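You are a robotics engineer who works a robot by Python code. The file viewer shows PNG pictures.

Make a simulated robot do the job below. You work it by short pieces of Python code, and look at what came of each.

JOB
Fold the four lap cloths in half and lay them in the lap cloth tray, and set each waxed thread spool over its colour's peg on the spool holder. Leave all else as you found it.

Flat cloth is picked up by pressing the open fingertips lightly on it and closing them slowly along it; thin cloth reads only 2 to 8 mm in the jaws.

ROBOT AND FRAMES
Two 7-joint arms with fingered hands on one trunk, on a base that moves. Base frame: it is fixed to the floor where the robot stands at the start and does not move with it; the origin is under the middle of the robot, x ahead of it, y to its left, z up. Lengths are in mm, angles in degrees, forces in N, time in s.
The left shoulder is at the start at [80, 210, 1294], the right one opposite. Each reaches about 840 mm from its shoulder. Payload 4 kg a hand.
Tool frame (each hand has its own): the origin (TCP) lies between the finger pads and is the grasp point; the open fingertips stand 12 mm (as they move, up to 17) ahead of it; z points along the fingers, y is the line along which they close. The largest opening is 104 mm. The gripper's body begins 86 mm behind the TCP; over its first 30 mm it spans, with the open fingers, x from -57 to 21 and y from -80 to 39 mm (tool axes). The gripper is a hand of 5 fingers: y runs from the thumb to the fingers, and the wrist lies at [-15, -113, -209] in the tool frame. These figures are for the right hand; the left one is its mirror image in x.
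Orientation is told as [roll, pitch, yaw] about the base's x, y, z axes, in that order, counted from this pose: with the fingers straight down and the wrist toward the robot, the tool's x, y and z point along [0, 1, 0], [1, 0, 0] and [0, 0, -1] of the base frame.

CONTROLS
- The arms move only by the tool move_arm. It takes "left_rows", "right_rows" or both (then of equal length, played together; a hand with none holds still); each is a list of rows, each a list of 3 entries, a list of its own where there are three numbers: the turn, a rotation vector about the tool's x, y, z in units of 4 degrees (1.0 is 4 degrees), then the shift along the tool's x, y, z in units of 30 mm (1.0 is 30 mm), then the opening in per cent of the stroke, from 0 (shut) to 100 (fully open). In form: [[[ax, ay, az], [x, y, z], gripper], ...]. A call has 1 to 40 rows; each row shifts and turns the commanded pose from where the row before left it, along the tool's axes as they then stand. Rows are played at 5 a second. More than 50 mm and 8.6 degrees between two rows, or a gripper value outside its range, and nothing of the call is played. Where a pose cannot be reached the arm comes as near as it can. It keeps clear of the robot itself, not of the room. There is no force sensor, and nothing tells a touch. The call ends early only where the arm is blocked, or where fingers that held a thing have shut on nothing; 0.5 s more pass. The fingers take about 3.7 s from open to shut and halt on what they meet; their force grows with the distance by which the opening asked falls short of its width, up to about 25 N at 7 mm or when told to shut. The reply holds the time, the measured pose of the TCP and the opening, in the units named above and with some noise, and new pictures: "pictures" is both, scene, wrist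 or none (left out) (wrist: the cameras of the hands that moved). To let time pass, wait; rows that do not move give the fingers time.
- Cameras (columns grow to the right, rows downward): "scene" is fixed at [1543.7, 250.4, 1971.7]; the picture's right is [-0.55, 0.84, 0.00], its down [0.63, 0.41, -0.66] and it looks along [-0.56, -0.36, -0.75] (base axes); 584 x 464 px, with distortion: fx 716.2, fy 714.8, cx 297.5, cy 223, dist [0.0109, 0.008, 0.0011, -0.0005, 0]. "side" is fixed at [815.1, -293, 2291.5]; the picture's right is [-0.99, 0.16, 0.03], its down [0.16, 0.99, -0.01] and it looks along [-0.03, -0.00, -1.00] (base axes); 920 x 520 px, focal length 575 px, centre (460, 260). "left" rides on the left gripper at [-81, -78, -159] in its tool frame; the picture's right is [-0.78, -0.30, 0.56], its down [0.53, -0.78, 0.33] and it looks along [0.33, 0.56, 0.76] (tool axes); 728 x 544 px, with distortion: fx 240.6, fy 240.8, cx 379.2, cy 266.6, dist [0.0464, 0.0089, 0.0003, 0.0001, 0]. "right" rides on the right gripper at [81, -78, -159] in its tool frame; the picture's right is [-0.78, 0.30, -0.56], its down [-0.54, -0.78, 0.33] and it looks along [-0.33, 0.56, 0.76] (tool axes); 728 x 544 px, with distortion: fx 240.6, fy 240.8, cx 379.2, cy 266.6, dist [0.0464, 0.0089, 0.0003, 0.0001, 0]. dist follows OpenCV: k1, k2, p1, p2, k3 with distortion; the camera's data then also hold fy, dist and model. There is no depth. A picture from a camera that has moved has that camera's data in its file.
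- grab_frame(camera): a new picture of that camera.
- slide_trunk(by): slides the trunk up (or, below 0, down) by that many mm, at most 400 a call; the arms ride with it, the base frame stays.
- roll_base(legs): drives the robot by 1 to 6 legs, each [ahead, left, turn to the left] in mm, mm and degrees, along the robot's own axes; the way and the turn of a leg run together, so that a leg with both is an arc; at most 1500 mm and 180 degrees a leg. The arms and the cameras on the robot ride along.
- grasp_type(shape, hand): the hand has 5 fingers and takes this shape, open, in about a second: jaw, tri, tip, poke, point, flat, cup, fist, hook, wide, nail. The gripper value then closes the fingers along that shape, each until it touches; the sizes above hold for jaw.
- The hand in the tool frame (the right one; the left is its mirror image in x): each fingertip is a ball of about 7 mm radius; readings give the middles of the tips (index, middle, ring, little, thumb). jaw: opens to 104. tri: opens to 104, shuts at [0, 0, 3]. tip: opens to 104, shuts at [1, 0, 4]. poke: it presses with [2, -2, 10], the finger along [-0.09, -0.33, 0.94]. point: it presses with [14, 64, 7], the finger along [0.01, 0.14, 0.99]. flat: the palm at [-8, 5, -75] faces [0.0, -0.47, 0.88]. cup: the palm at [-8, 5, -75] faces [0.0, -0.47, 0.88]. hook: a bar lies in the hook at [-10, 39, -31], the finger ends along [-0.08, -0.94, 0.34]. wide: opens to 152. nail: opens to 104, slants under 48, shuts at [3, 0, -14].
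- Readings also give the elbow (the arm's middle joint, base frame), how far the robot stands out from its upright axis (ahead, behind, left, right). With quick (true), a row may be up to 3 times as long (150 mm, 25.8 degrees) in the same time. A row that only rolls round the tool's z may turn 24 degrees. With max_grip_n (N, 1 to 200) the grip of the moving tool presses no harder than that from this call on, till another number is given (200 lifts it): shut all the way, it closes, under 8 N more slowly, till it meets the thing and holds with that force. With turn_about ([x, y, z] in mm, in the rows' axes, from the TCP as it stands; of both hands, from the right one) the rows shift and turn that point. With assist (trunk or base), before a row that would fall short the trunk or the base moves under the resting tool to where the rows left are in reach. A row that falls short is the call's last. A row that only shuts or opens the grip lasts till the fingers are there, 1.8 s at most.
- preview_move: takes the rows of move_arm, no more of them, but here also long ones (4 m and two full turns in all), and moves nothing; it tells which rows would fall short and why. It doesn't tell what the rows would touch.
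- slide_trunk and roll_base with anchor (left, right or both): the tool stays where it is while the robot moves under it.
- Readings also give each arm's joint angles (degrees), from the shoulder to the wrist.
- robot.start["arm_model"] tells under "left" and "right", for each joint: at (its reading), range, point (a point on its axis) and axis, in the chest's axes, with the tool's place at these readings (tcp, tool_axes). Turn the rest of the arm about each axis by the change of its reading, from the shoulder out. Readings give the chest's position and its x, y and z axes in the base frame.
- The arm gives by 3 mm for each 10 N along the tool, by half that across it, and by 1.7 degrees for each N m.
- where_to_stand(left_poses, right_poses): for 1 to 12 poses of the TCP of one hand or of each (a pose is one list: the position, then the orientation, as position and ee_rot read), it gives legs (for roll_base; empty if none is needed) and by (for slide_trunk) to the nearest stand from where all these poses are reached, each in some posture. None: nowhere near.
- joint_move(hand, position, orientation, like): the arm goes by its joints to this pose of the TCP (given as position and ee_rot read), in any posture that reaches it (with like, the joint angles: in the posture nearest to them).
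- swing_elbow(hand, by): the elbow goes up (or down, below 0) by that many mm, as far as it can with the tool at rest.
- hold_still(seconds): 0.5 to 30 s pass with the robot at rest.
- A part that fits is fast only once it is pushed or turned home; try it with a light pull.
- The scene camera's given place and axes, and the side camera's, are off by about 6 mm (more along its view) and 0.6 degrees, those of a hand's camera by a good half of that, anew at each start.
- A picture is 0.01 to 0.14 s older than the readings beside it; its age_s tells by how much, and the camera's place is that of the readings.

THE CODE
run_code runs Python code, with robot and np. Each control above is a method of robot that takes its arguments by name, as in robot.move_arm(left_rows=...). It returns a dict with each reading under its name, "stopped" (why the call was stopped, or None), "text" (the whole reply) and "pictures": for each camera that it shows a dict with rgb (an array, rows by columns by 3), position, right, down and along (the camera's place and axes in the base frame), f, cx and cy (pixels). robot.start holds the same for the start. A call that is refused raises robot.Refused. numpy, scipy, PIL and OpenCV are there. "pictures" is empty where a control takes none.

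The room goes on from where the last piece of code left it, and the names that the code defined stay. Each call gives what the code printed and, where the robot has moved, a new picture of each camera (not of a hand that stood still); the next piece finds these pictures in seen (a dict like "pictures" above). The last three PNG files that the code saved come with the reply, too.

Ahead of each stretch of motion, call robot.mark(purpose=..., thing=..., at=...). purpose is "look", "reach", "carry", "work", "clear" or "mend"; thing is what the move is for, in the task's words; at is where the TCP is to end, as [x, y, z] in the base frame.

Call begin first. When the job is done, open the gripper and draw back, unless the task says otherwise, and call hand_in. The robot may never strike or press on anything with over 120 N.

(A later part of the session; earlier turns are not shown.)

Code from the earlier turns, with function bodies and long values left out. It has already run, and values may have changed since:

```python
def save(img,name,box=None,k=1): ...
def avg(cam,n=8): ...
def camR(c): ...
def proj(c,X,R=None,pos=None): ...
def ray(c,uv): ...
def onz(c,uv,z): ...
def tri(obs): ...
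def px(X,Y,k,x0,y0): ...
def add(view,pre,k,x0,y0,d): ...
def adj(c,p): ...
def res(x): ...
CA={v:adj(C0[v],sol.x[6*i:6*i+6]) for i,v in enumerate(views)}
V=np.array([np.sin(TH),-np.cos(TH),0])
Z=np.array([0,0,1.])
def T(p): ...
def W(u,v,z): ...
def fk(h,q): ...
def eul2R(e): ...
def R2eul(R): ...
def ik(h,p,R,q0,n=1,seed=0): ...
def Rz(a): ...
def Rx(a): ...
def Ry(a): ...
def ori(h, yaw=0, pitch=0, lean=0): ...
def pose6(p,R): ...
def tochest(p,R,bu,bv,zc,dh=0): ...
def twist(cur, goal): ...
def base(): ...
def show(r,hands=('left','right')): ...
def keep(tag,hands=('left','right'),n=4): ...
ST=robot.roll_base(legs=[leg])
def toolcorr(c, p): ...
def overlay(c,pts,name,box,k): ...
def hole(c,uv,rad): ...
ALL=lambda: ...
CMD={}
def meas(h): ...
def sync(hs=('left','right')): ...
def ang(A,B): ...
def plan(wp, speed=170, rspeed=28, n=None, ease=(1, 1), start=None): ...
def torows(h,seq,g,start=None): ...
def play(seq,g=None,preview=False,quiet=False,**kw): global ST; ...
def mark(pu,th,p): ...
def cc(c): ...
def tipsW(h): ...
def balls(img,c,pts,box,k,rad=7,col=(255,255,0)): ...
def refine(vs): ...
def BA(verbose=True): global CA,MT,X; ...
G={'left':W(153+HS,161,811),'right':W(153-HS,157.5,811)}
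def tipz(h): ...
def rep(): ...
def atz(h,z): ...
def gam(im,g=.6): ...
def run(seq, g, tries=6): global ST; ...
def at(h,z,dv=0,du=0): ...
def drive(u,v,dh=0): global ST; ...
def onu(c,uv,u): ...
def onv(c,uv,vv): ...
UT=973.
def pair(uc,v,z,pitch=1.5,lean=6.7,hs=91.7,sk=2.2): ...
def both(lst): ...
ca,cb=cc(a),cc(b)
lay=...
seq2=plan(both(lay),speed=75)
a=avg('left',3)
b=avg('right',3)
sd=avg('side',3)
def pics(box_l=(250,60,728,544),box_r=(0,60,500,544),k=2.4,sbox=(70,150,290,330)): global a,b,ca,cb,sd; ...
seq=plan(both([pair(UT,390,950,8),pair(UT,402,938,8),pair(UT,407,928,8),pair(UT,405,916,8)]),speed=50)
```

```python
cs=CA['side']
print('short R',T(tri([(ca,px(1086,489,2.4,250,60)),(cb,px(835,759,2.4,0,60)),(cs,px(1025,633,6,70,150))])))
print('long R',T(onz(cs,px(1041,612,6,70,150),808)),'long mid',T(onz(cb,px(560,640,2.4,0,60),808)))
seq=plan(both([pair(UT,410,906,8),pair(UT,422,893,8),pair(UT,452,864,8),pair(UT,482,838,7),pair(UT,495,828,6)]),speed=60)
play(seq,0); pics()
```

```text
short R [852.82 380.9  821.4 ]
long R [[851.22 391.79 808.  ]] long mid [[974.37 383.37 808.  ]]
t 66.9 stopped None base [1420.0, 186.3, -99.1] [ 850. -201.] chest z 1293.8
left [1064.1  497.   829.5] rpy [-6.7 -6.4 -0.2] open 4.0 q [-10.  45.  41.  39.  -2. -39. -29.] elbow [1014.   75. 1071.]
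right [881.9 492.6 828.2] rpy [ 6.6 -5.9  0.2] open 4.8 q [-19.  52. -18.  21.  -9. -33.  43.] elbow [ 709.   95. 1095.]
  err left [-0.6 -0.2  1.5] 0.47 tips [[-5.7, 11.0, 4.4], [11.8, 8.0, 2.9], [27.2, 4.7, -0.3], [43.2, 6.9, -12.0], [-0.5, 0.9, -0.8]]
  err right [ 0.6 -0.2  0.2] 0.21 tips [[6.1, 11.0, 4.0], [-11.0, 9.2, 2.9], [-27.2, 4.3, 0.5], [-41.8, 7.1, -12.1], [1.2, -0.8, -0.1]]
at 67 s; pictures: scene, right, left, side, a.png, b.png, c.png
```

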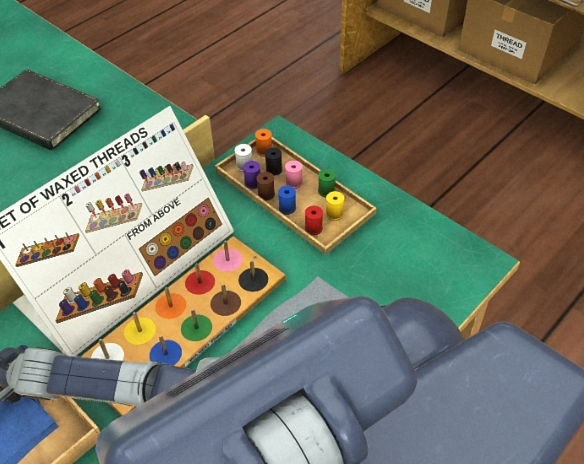

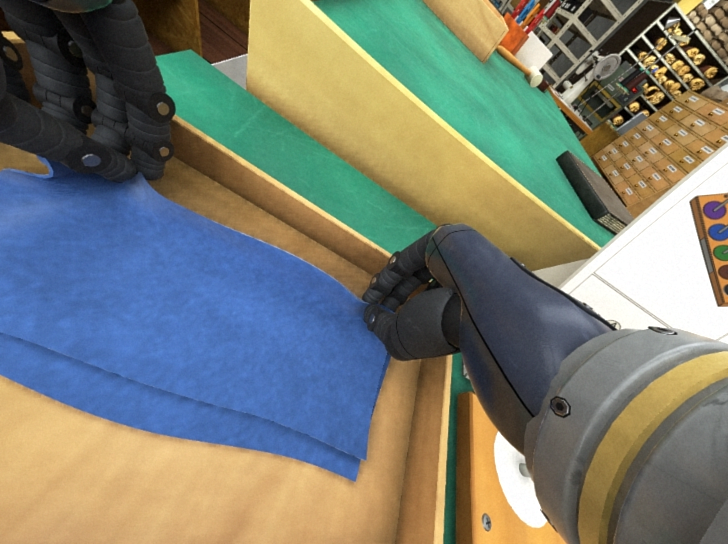

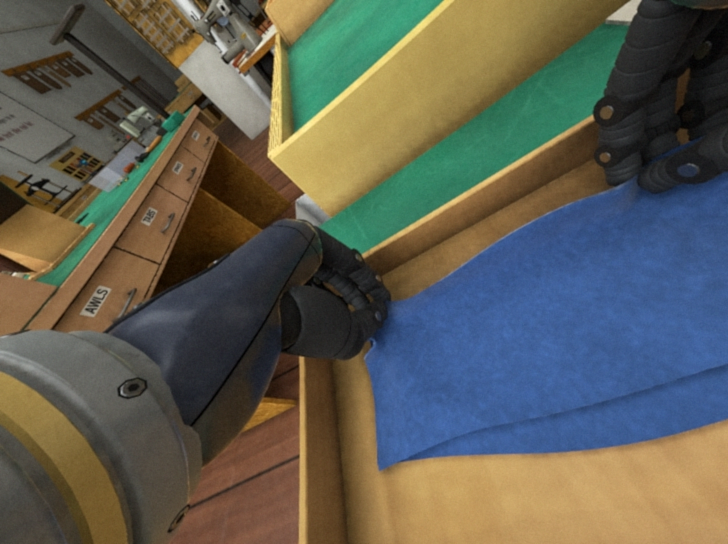

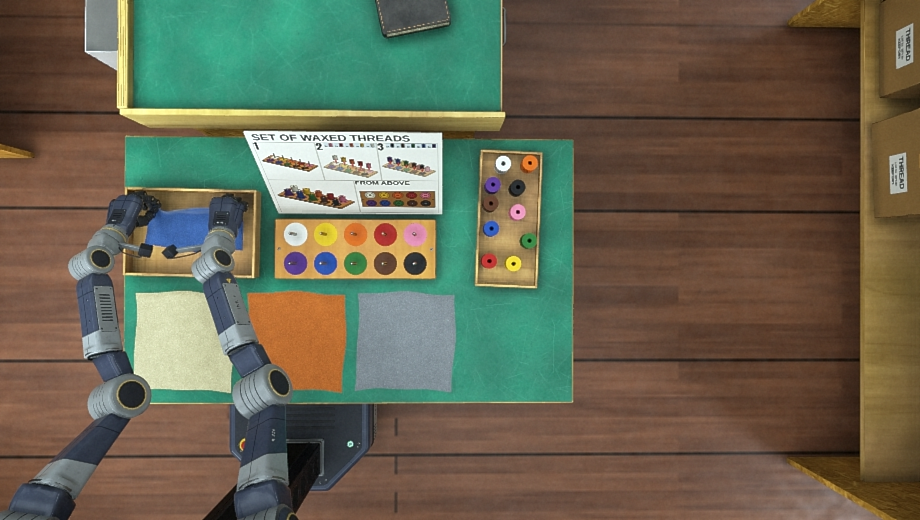

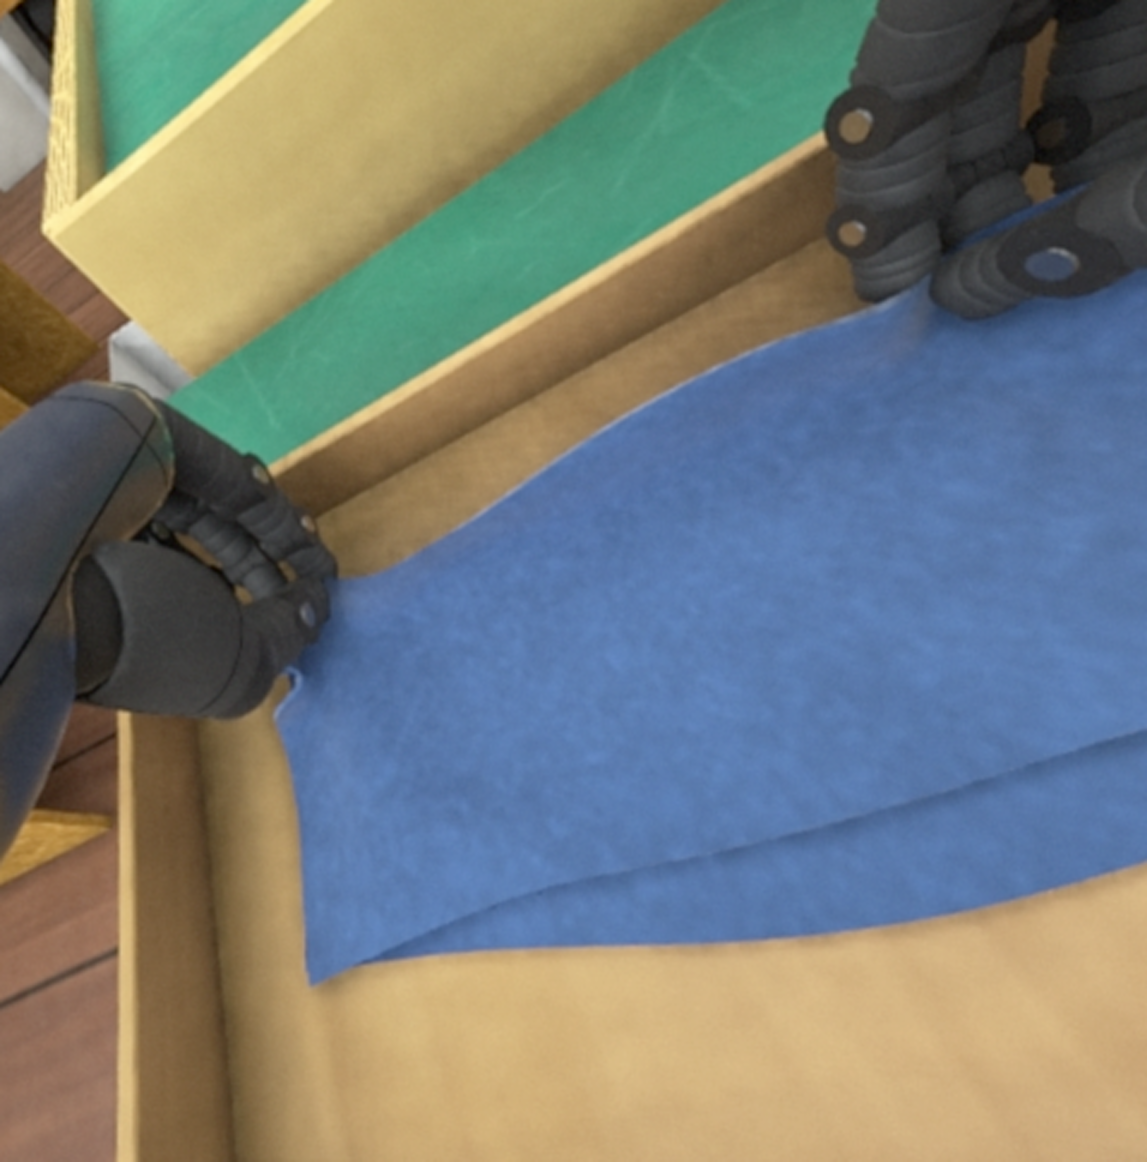

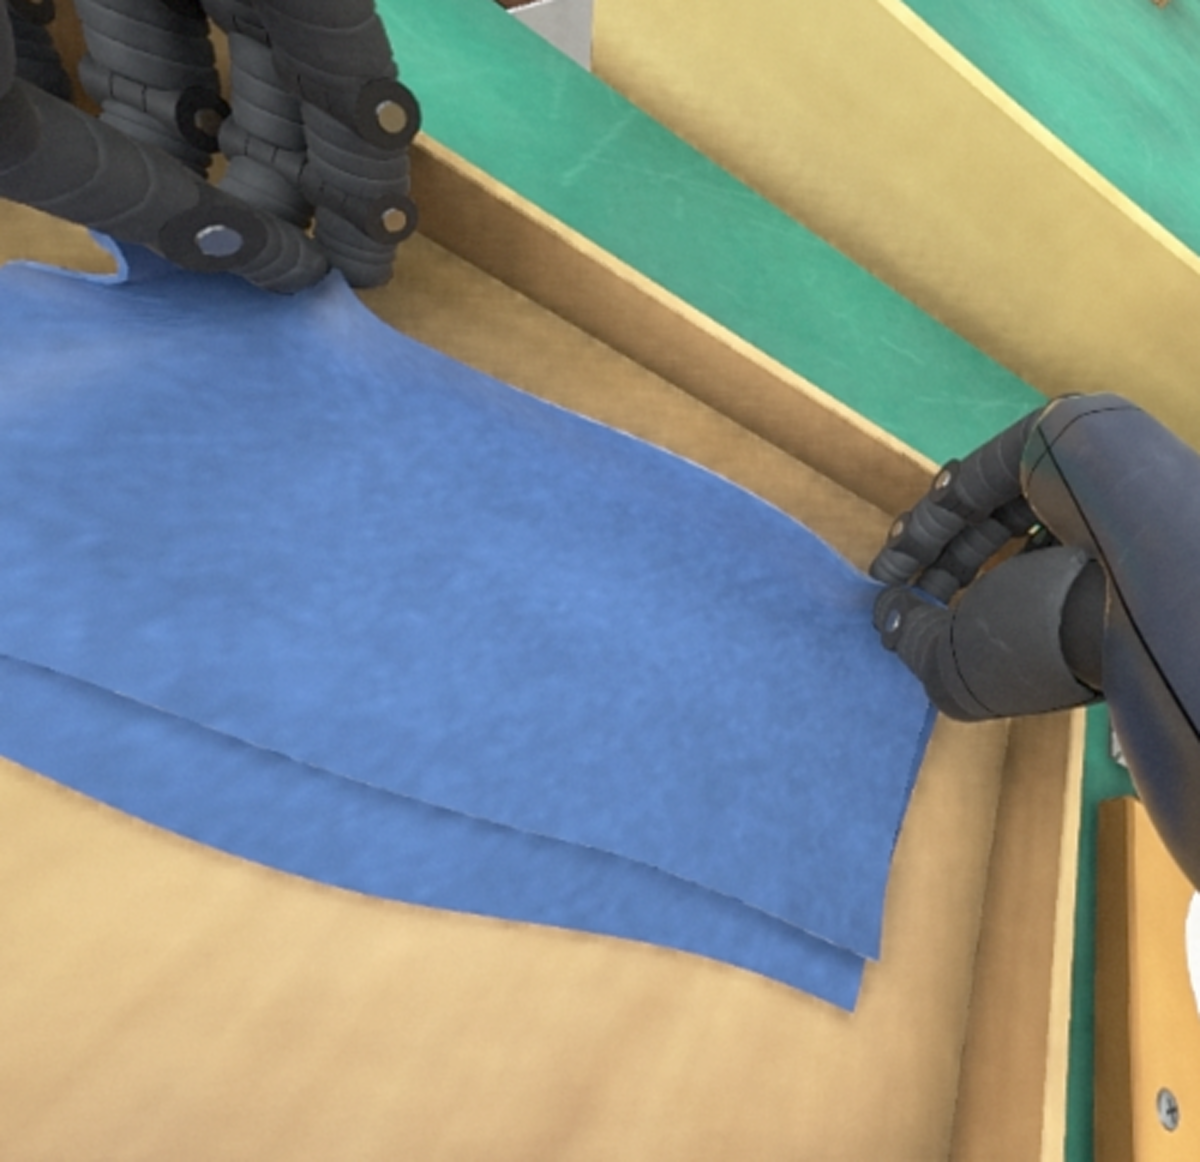

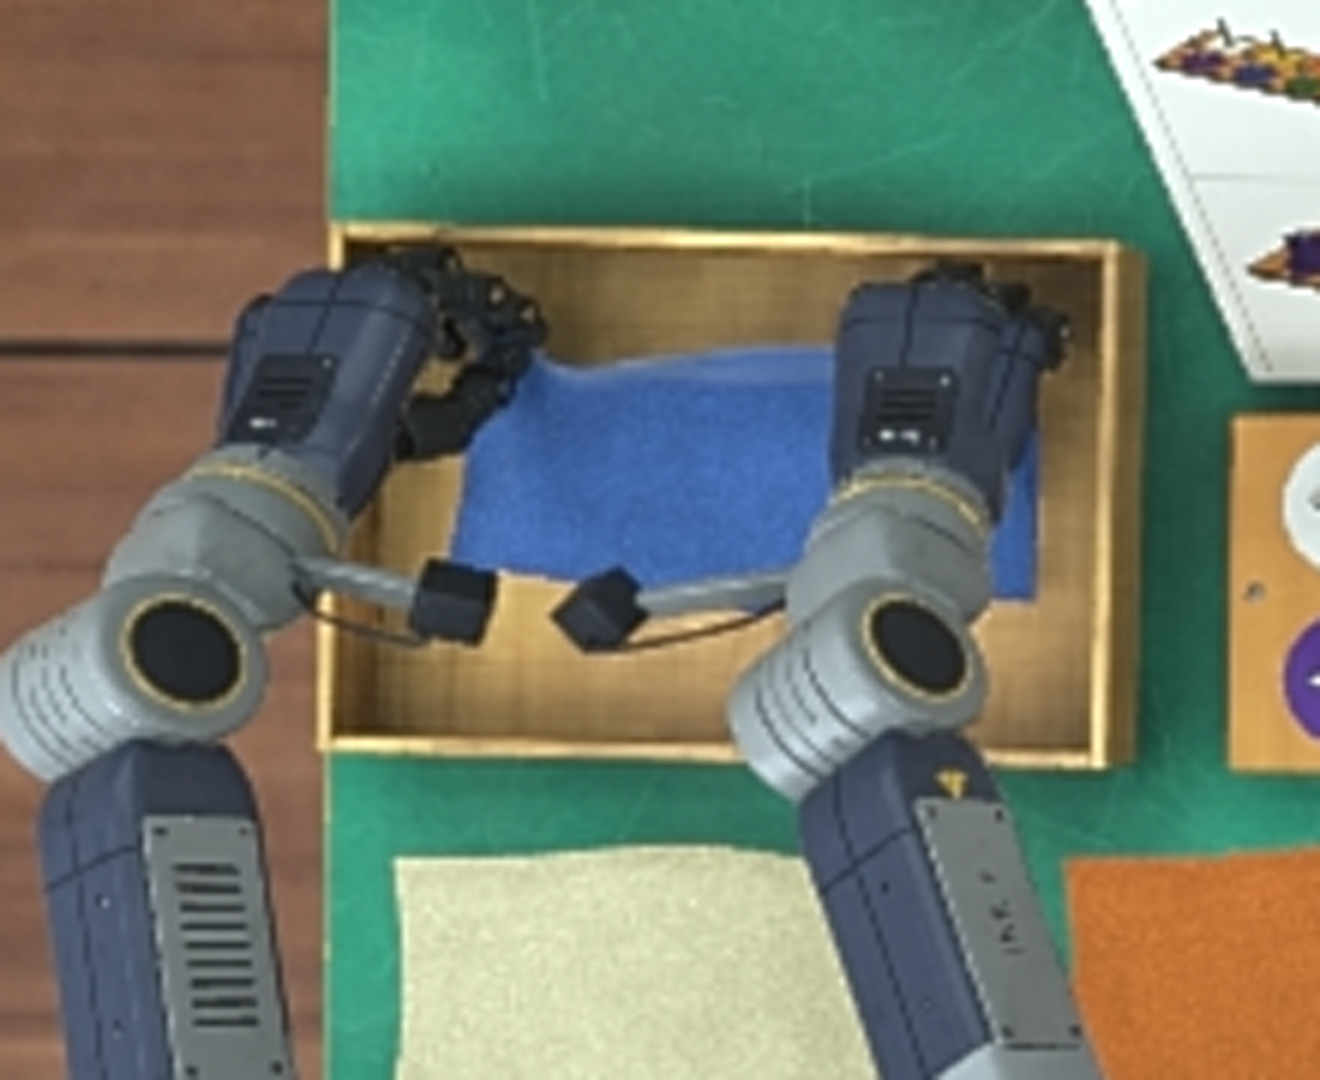

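```python
def shift(pr,dv=0,dz=0,dl=0):
    return {h:(pr[h][0]+V*(dv+(dl if h=='left' else 0))+Z*dz,pr[h][1]) for h in pr}
rel=[shift(pair(UT,498,827,8),dl=3),shift(pair(UT,501,827,9),dl=5),shift(pair(UT,503,828,9),dl=6),shift(pair(UT,504,830,9),dl=6),shift(pair(UT,504,835,9),dl=6),shift(pair(UT,503,845,9),dl=5),shift(pair(UT,499,862,8),dl=4)]
s1=both(rel)
CL={'cream':(1004.5,161.5,158.),'orange':(721.,161.5,157.5),'grey':(437.,162.,158.)}
OFF=13
def grasp_pair(n,z):
    uc,vl,vr=CL[n]
    return {'left':(W(uc+92,vl+OFF,z),ori('left',0,1.5,6.7)),'right':(W(uc-92,vr+OFF,z),ori('right',0,1.5,6.7))}
s2=plan(both([pair(UT+4,470,893,7),pair(990,320,890,4),pair(1003,190,850,2),grasp_pair('cream',826)]),speed=170,ease=(0,1),start={h:s1[h][-1] for h in s1})
play({h:s1[h]+s2[h] for h in s1},50,preview=True)
mark('clear','blue lap cloth',rel[-1]['left'][0])
play(s1,[12,20,26,30,34,38,42],quiet=True)
mark('reach','cream lap cloth',grasp_pair('cream',813)['left'][0])
play(s2,50); pics(box_l=(250,0,728,544),box_r=(0,0,500,544),k=2.2,sbox=(70,170,290,410))
```

```text
PREVIEW 19 rows: ok
t 72.2 stopped None base [1420.0, 186.3, -99.1] [ 850. -201.] chest z 1293.7
left [1096.5  174.1  826.8] rpy [-6.7 -1.7  0.2] open 50.4 q [-33. -25.  37. 107.  24. -48.  -4.] elbow [1126. -247. 1029.]
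right [912.2 171.1 826.2] rpy [ 6.7 -1.8 -0.1] open 51.2 q [-26.   2. -28.  91. -29. -67.  63.] elbow [ 628. -122.  993.]
  err left [ 0.  -0.4  0.8] 0.26 tips [[-6.1, 33.2, 4.0], [11.2, 32.6, 3.2], [28.3, 32.6, 0.2], [43.2, 35.2, -11.7], [0.1, -34.0, 3.0]]
  err right [-0.3  0.1  0.2] 0.33 tips [[6.1, 31.4, 4.6], [-11.0, 33.2, 3.4], [-28.1, 34.2, 0.1], [-42.2, 35.4, -12.6], [-0.2, -34.6, 2.7]]
at 72 s; pictures: scene, right, left, side, a.png, b.png, c.png
```

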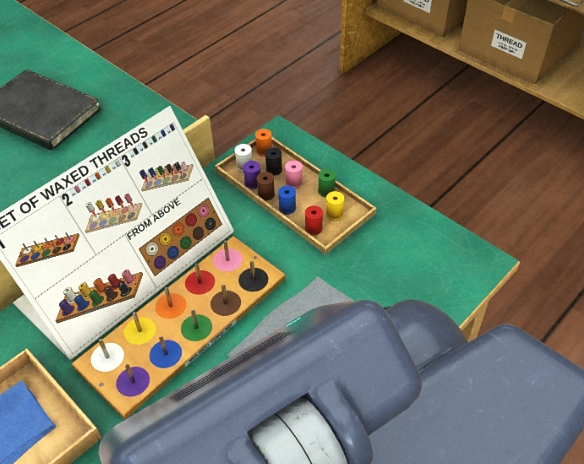

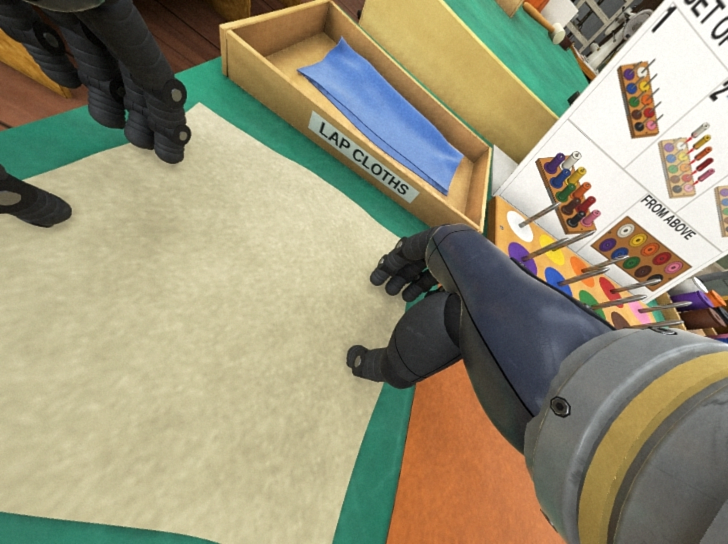

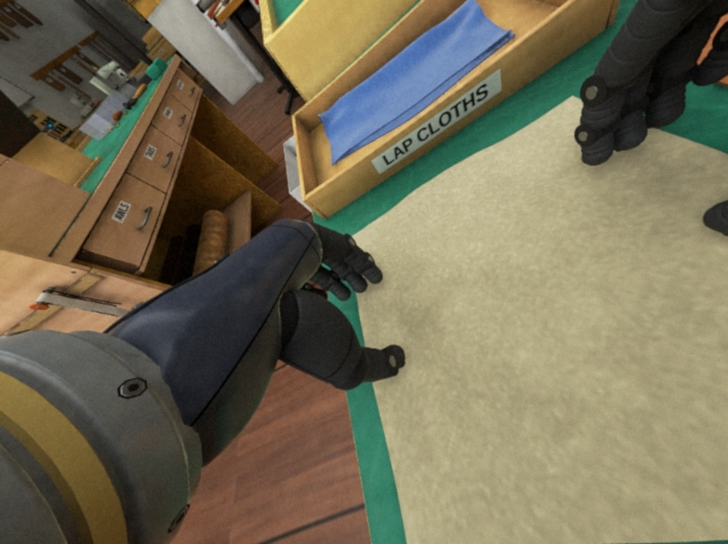

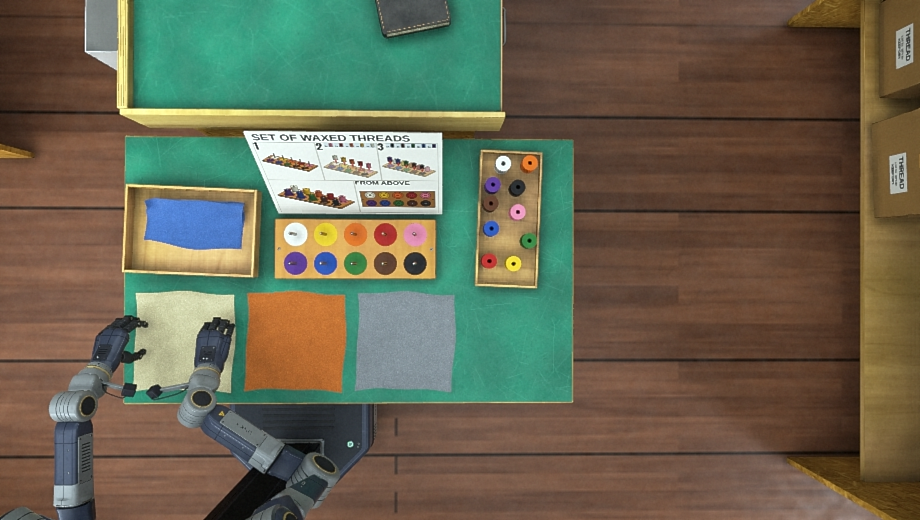

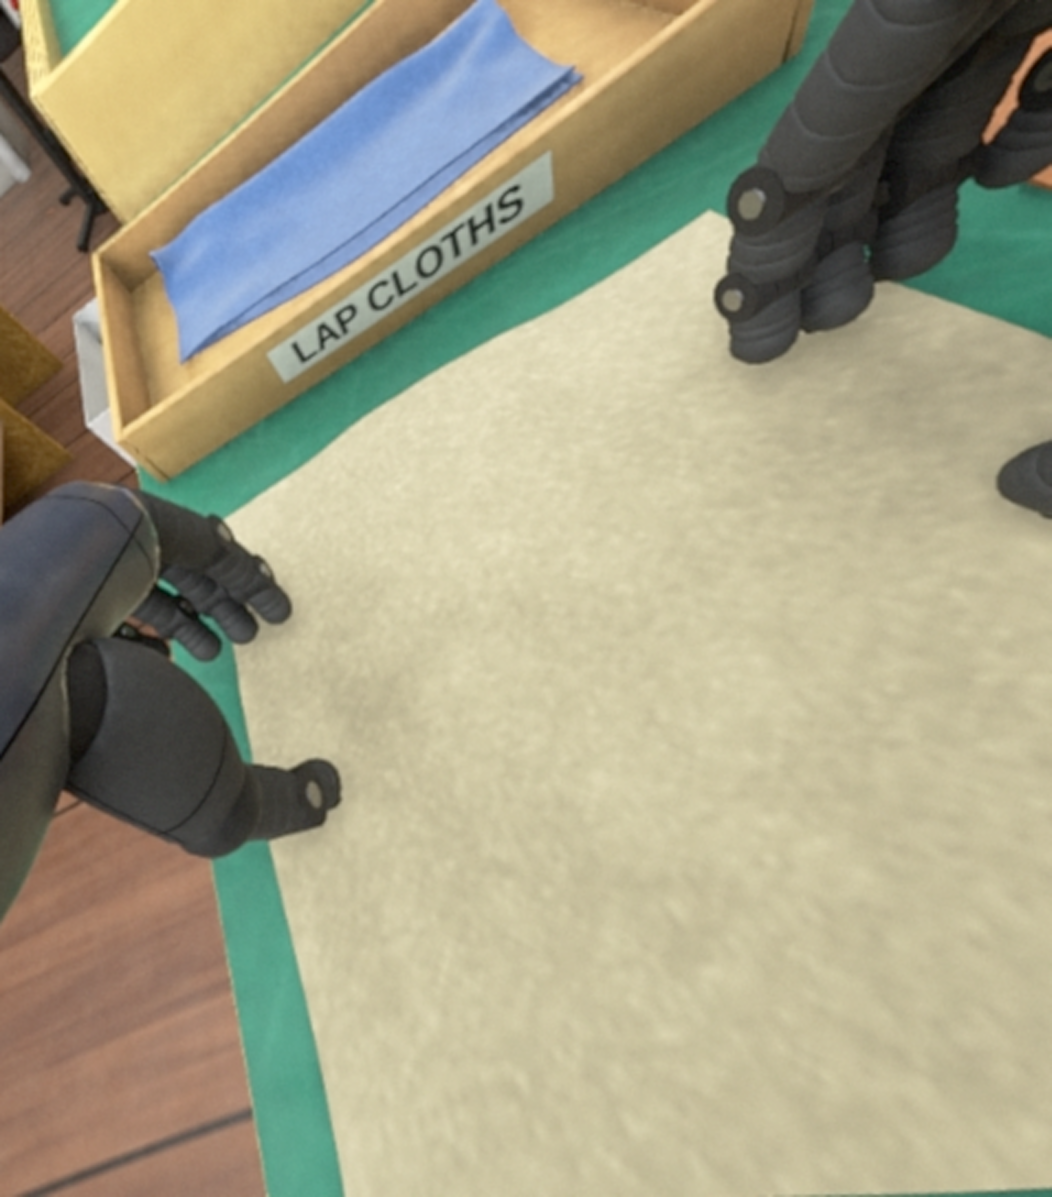

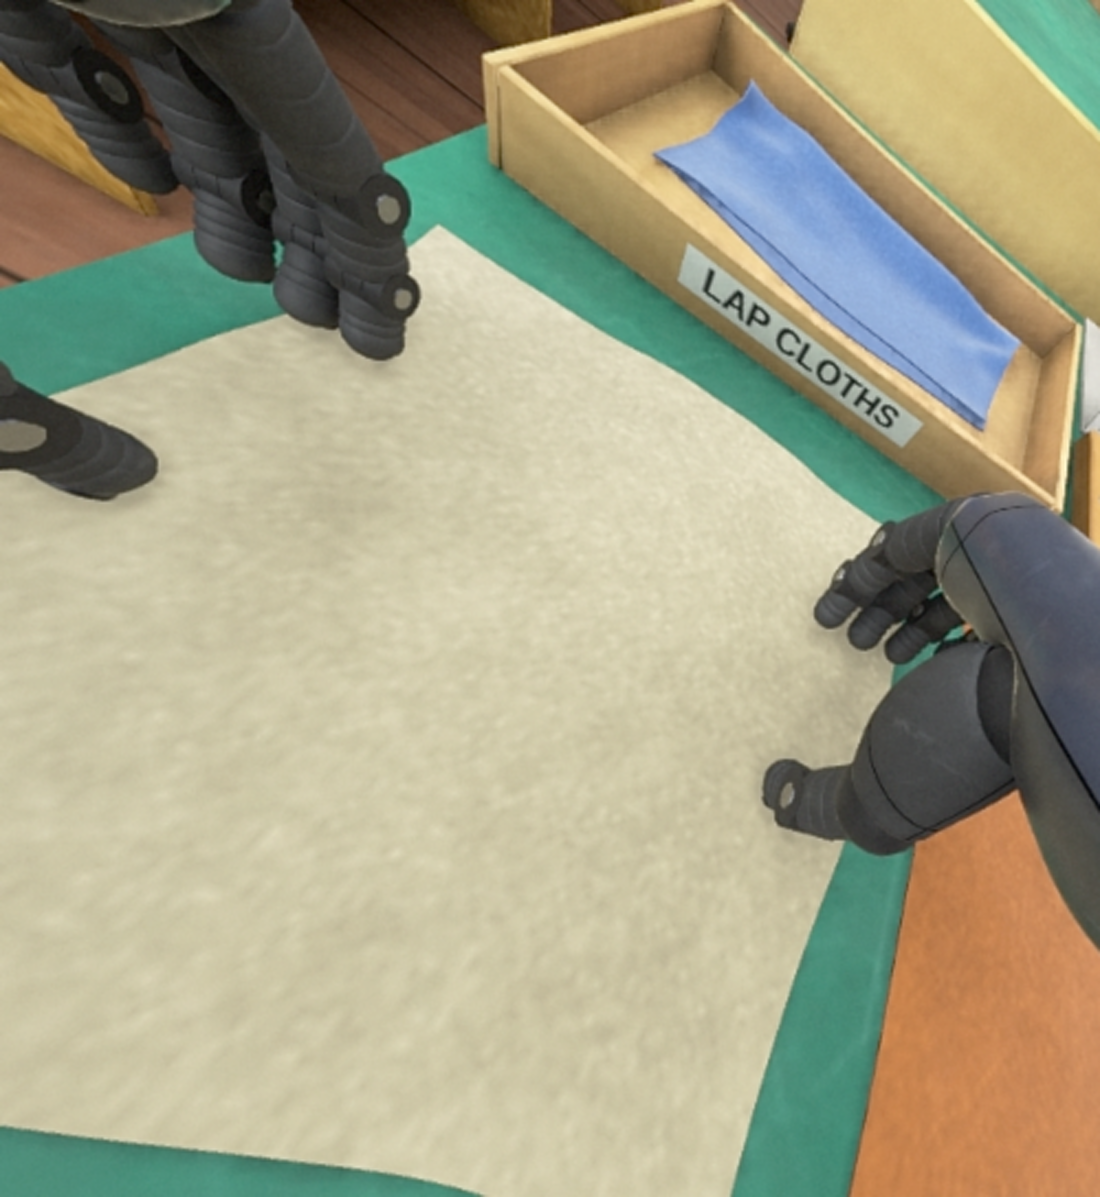

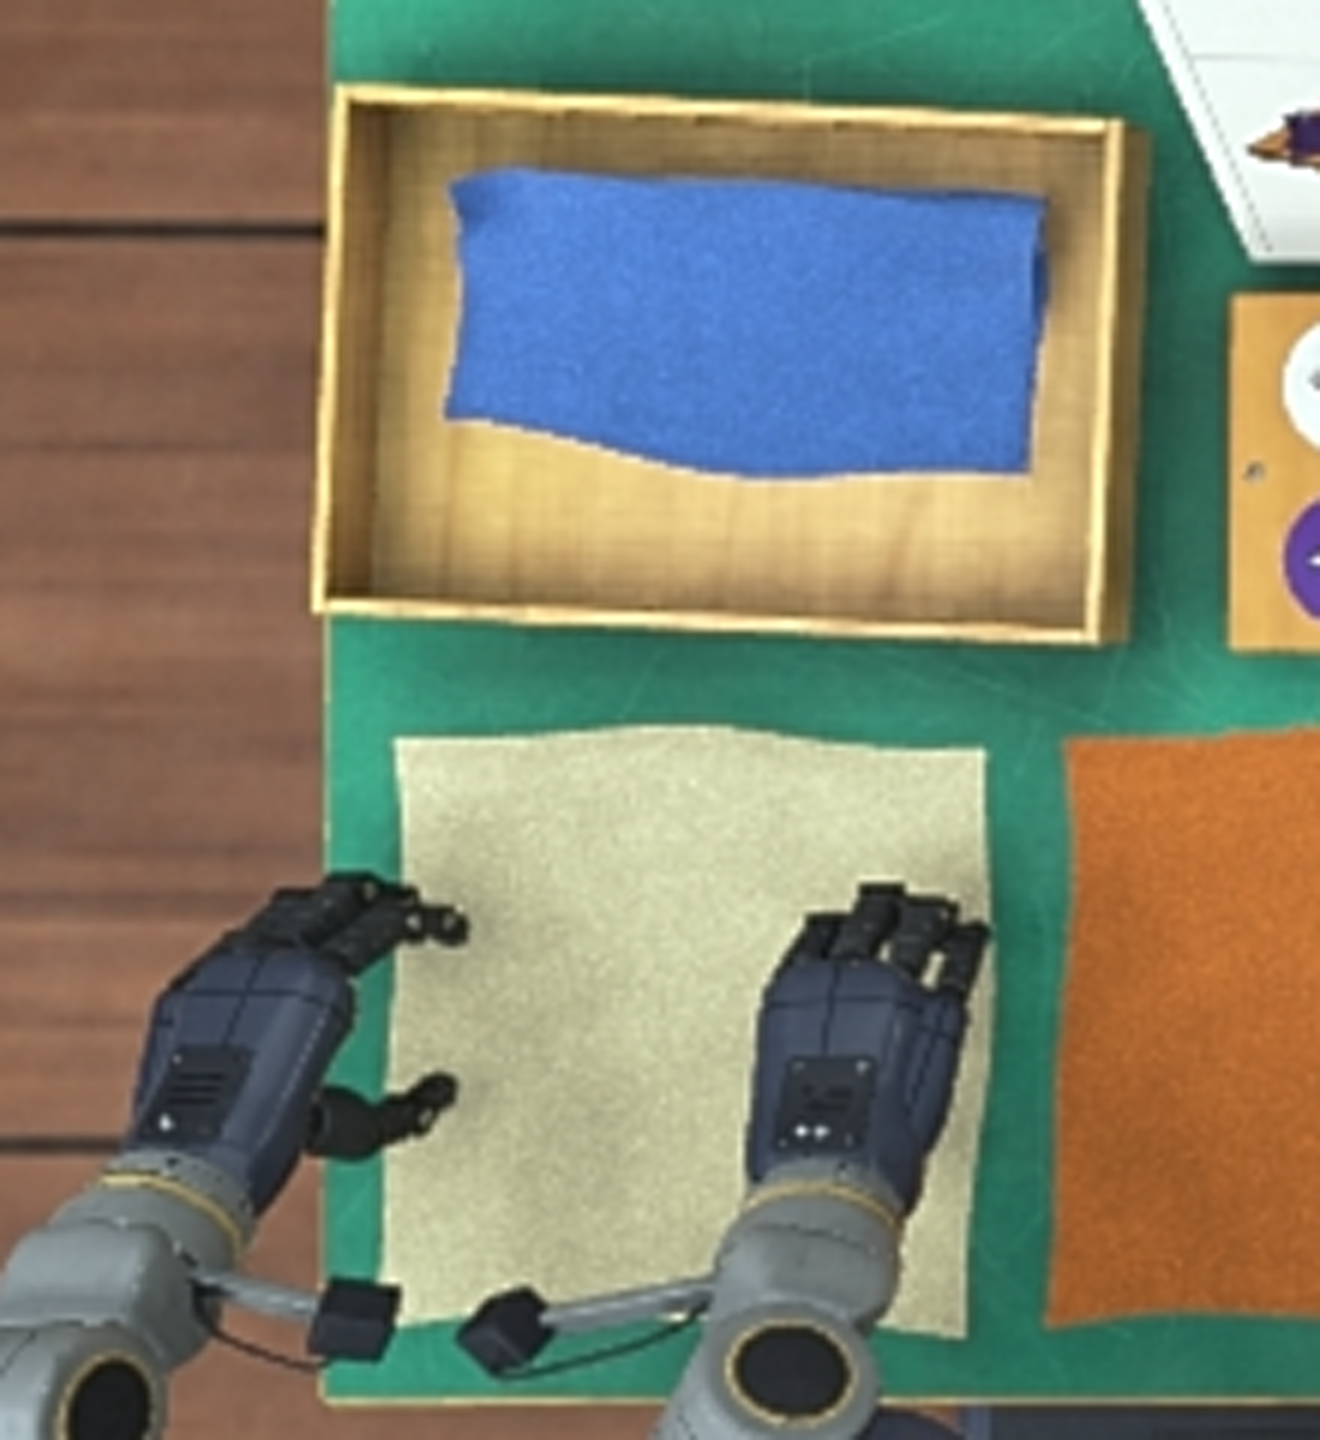

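```python
a=avg('left',6); b=avg('right',6); ca,cb=cc(a),cc(b)
save(gam(a['rgb'],.9),'a.png',(285,0,545,200),5.5); save(gam(b['rgb'],.9),'b.png',(270,0,510,230),5.5)
sc=avg('scene',6); save(sc['rgb'],'c.png',(0,340,130,464),9)
print('tray',T(onz(cs,[px(1121,120,6,70,170),px(1098,645,6,70,170),px(312,611,6,70,170),px(337,86,6,70,170)],840)))
print('cloth',T(onz(cs,[px(445,418,6,70,170),px(1030,472,6,70,170),px(770,478,6,70,170)],809)),T(onz(cs,[px(450,183,6,70,170),px(520,168,6,70,170),px(770,180,6,70,170),px(1046,200,6,70,170)],820)))
print('fold L',T(tri([(ca,px(152,254,2.2,250,0)),(cb,px(752,79,2.2,0,0)),(cs,px(450,183,6,70,170))])))
```

```text
tray [[ 807.38  546.86  840.  ]
 [ 816.21  327.49  840.  ]
 [1140.06  340.93  840.  ]
 [1130.57  559.12  840.  ]]
cloth [[1101.89  422.41  809.  ]
 [ 855.55  400.29  809.  ]
 [ 965.24  397.37  809.  ]] [[1094.44  521.11  820.  ]
 [1065.31  527.59  820.  ]
 [ 960.95  523.09  820.  ]
 [ 845.32  515.24  820.  ]]
fold L [1090.4   520.08  830.93]
at 72 s; pictures: a.png, b.png, c.png
```

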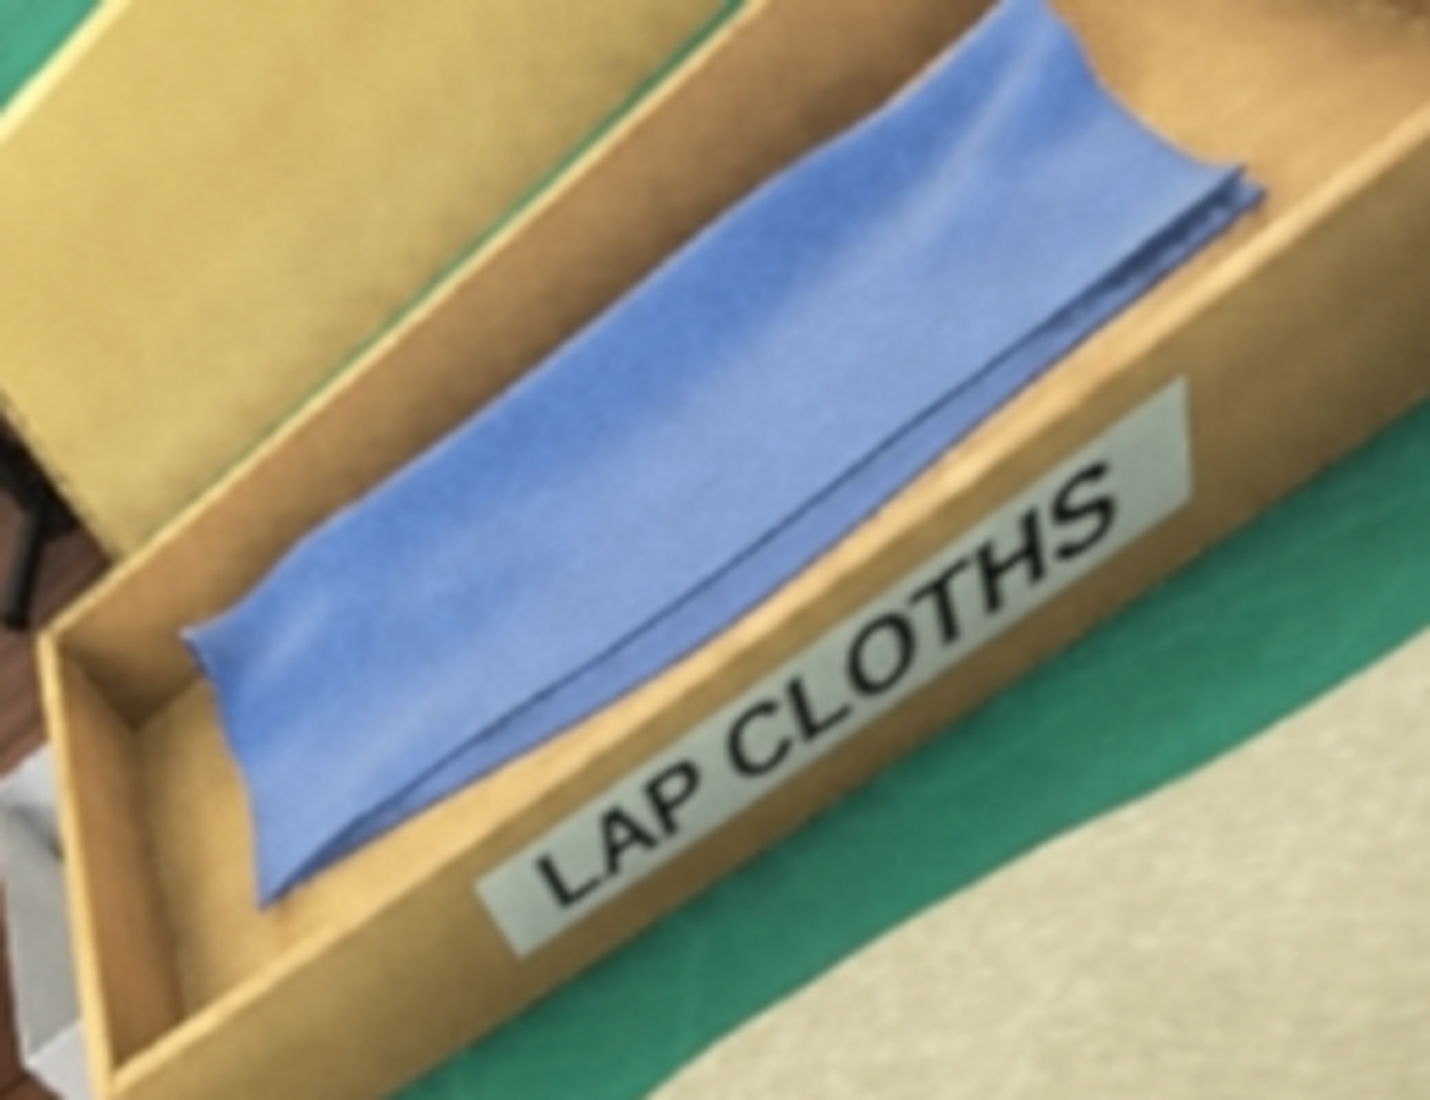

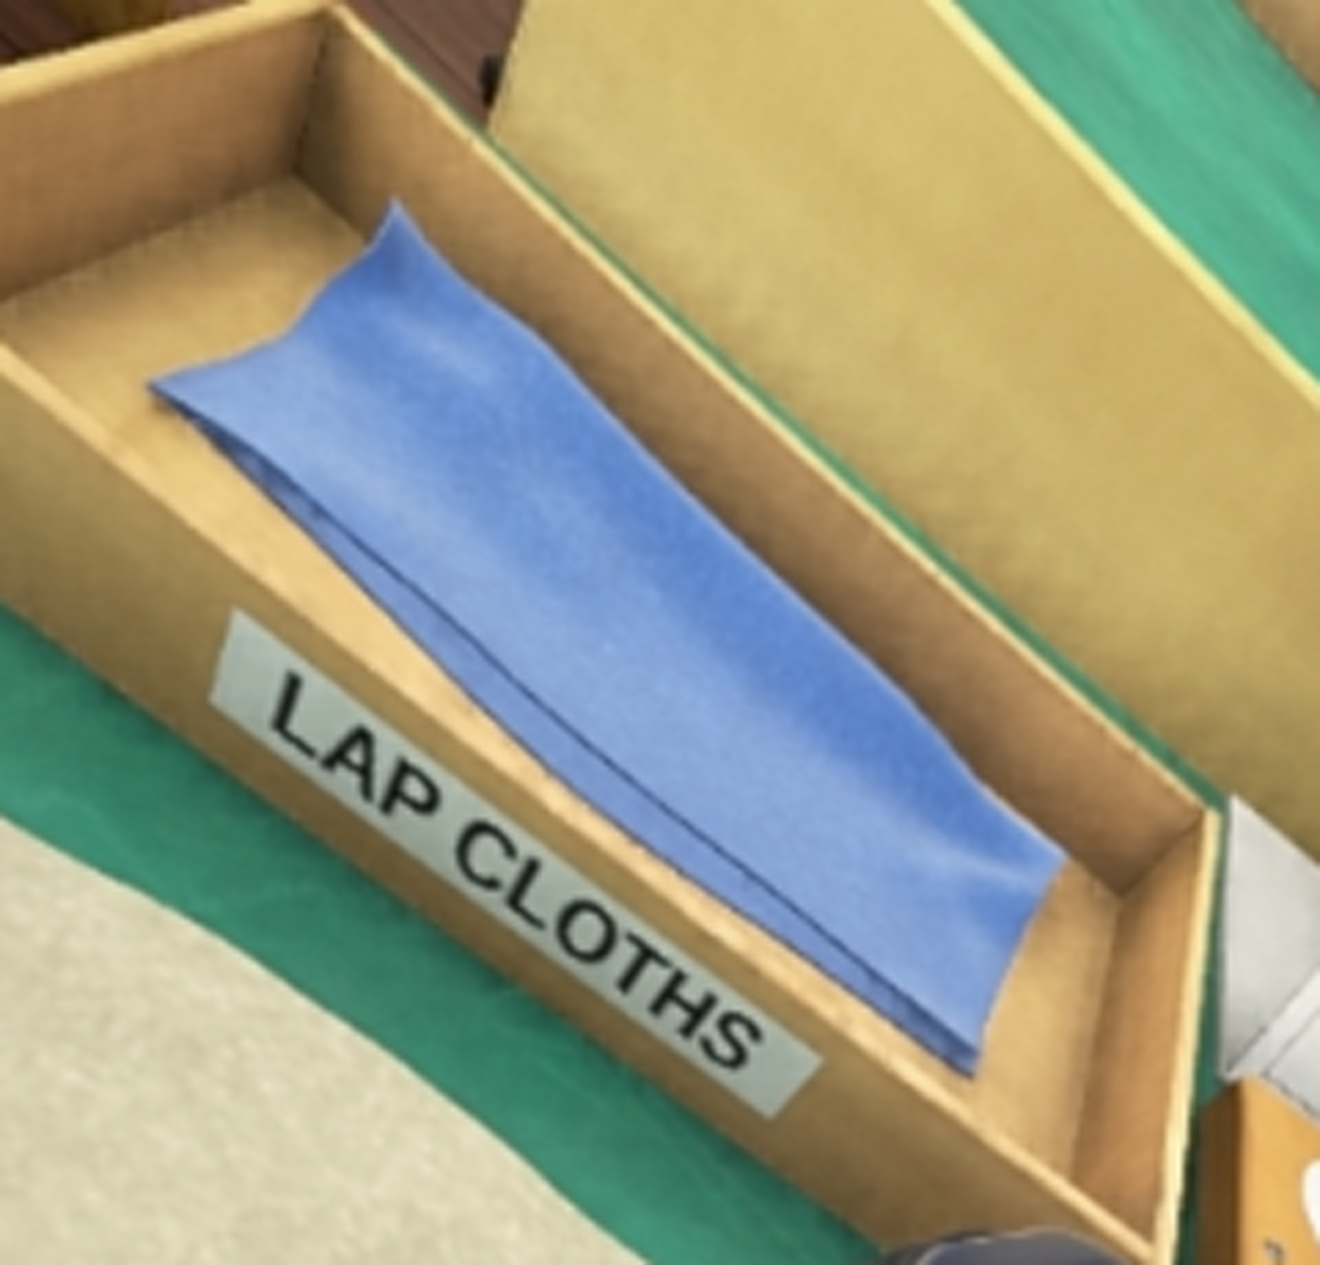

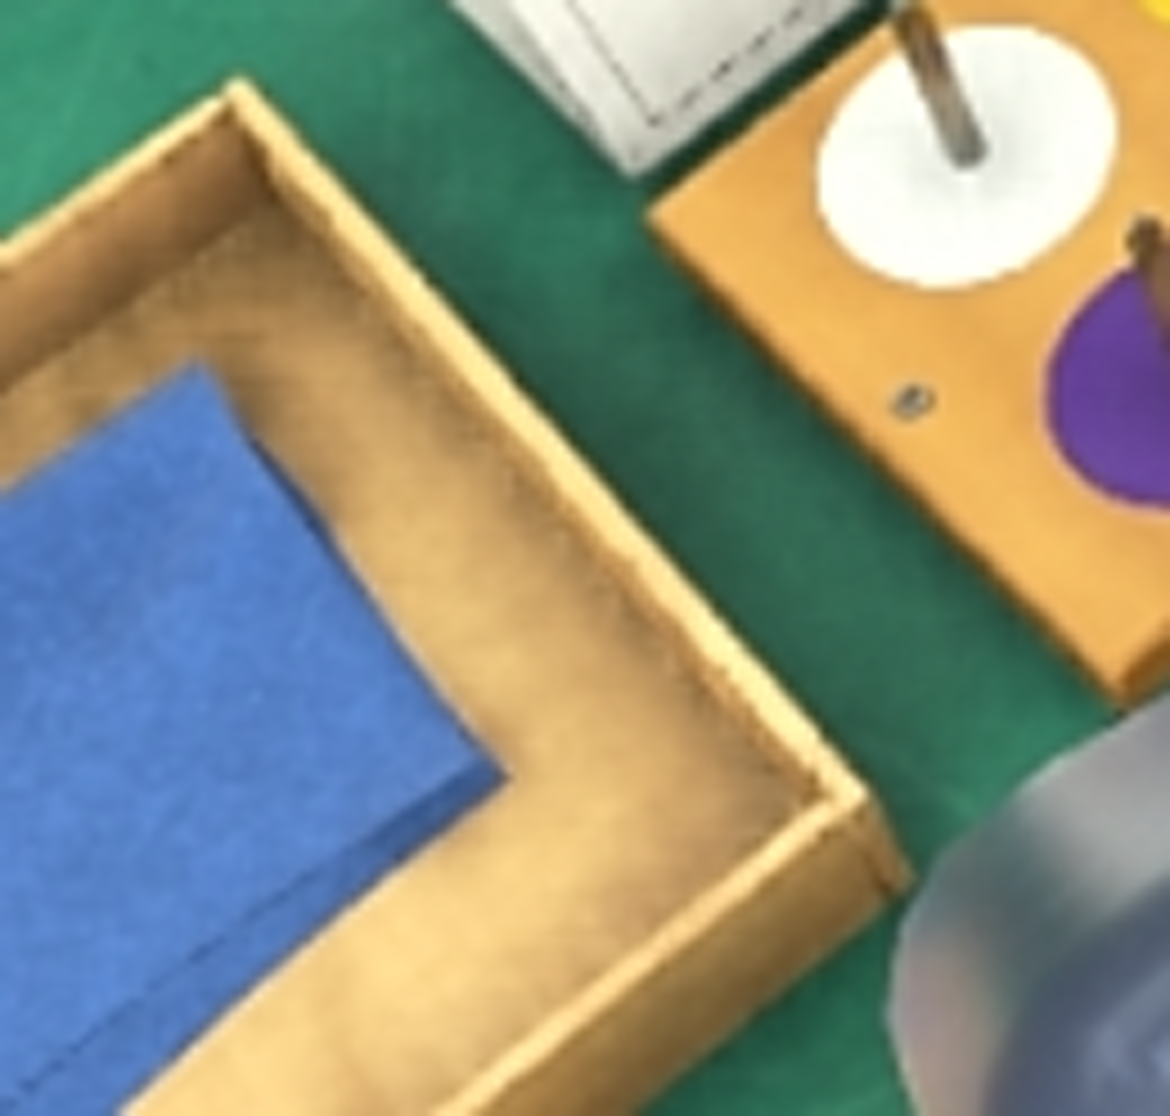

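```python
def touch(zt=812.3):
    global OFZ
    OFZ={h:ST[h+'_position'][2]-CMD[h][0][2] for h in G}
    seq={h:[at(h,z-OFZ[h]) for z in (821,816,813.5,zt)] for h in G}
    run(seq,50)
    for h in G: print(h,'free offset',round(OFZ[h],1),'give',round(ST[h+'_position'][2]-zt,1))
    rep()
touch()
```

```text
left free offset 0.8 give 1.3
right free offset 0.2 give 1.0
73.5 None
  left 811.5 813.6 51.1 [811.3 810.1 811.1 821.2 809.5] [ 33.2  32.6  32.6  35.2 -33.9]
  right 812.1 813.3 51.6 [810.4 809.7 810.9 821.9 809.5] [ 31.4  33.2  34.2  35.4 -34.6]
at 73 s; pictures: scene, right, left, side
```

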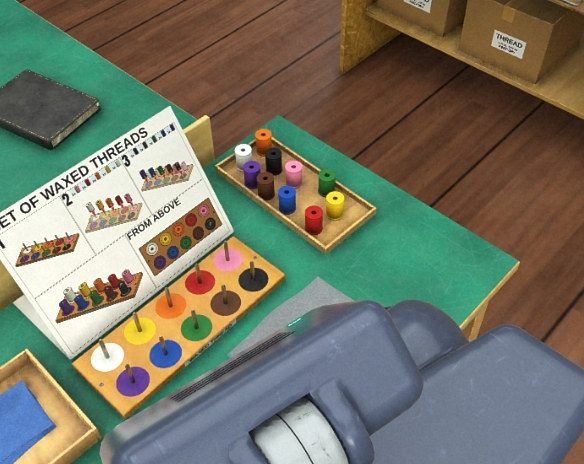

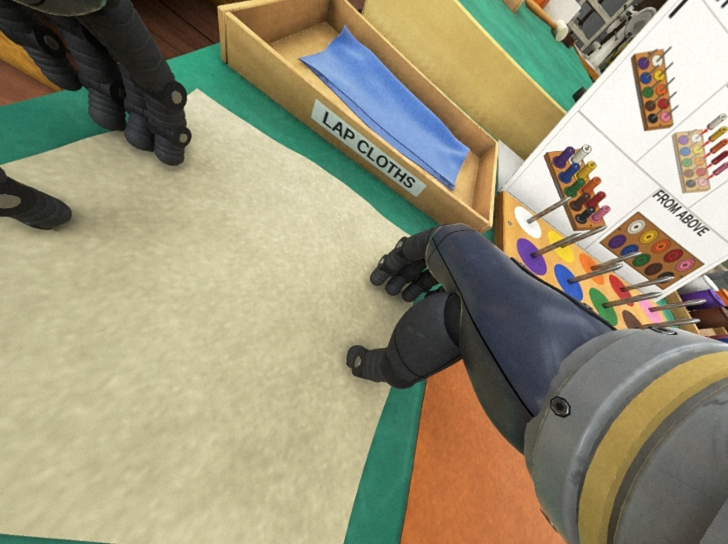

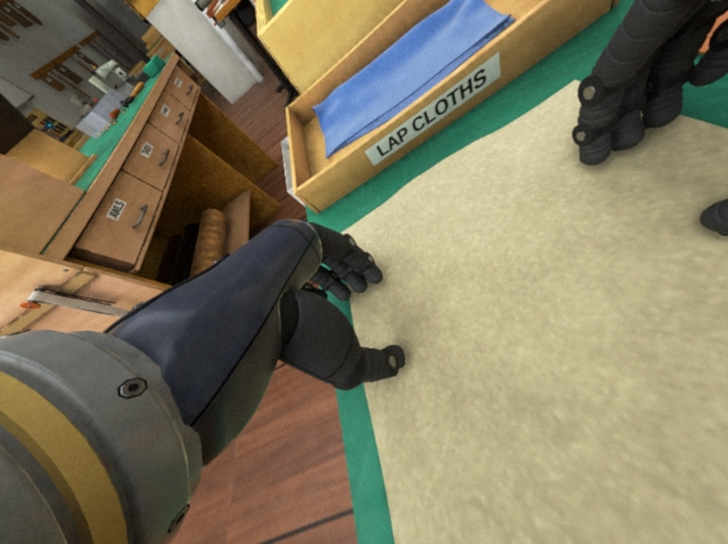

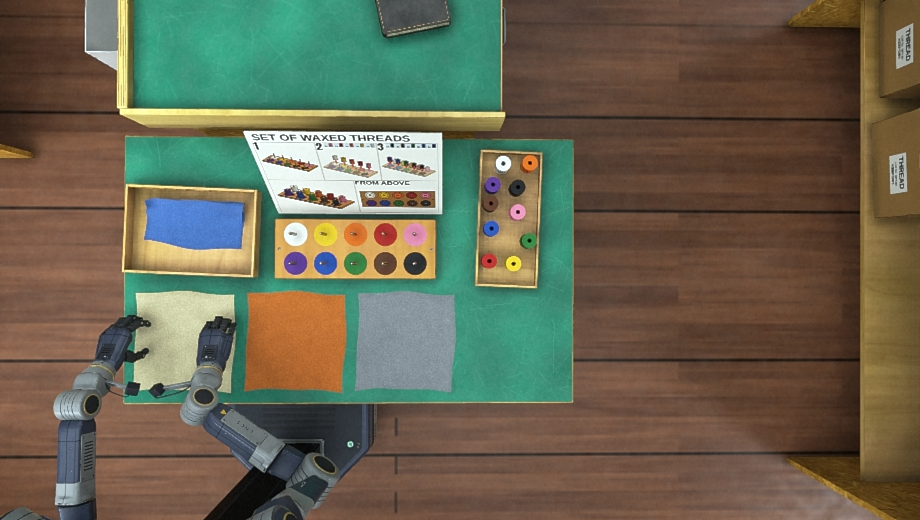

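```python
def gather(name,give=1.0):
    z0={h:ST[h+'_position'][2]-give-OFZ[h] for h in G}
    gs=[46,42,38,34,30,26,22,18,14,10,5,0,0,0]
    seq={h:[at(h,z0[h]-.03*min(i+1,8)+.03*max(0,i-7)) for i in range(len(gs))] for h in G}
    mark('work',name+' lap cloth',CMD['left'][0])
    ok=run(seq,gs); rep(); return ok
gather('cream'); pics(box_l=(250,0,728,544),box_r=(0,0,500,544),k=2.2,sbox=(70,170,290,410))
```

```text
stop: stopped in row 14 (left hand): the held thing left the tool; the commanded pose is now the measured one [('left', 0.0, 815.3), ('right', 4.2, 814.5)]
78.7 stopped in row 14 (left hand): the held thing left the tool; the commanded pose is now the measured one
  left 815.3 815.3 0.0 [813.1 809.9 812.5 823.  814.5] [0.4 0.7 0.  1.3 4.8]
  right 814.5 814.5 4.2 [811.2 809.2 810.9 822.5 817.3] [ 7.6 10.8  5.1  6.9  5.4]
at 79 s; pictures: scene, right, left, side, a.png, b.png, c.png
```

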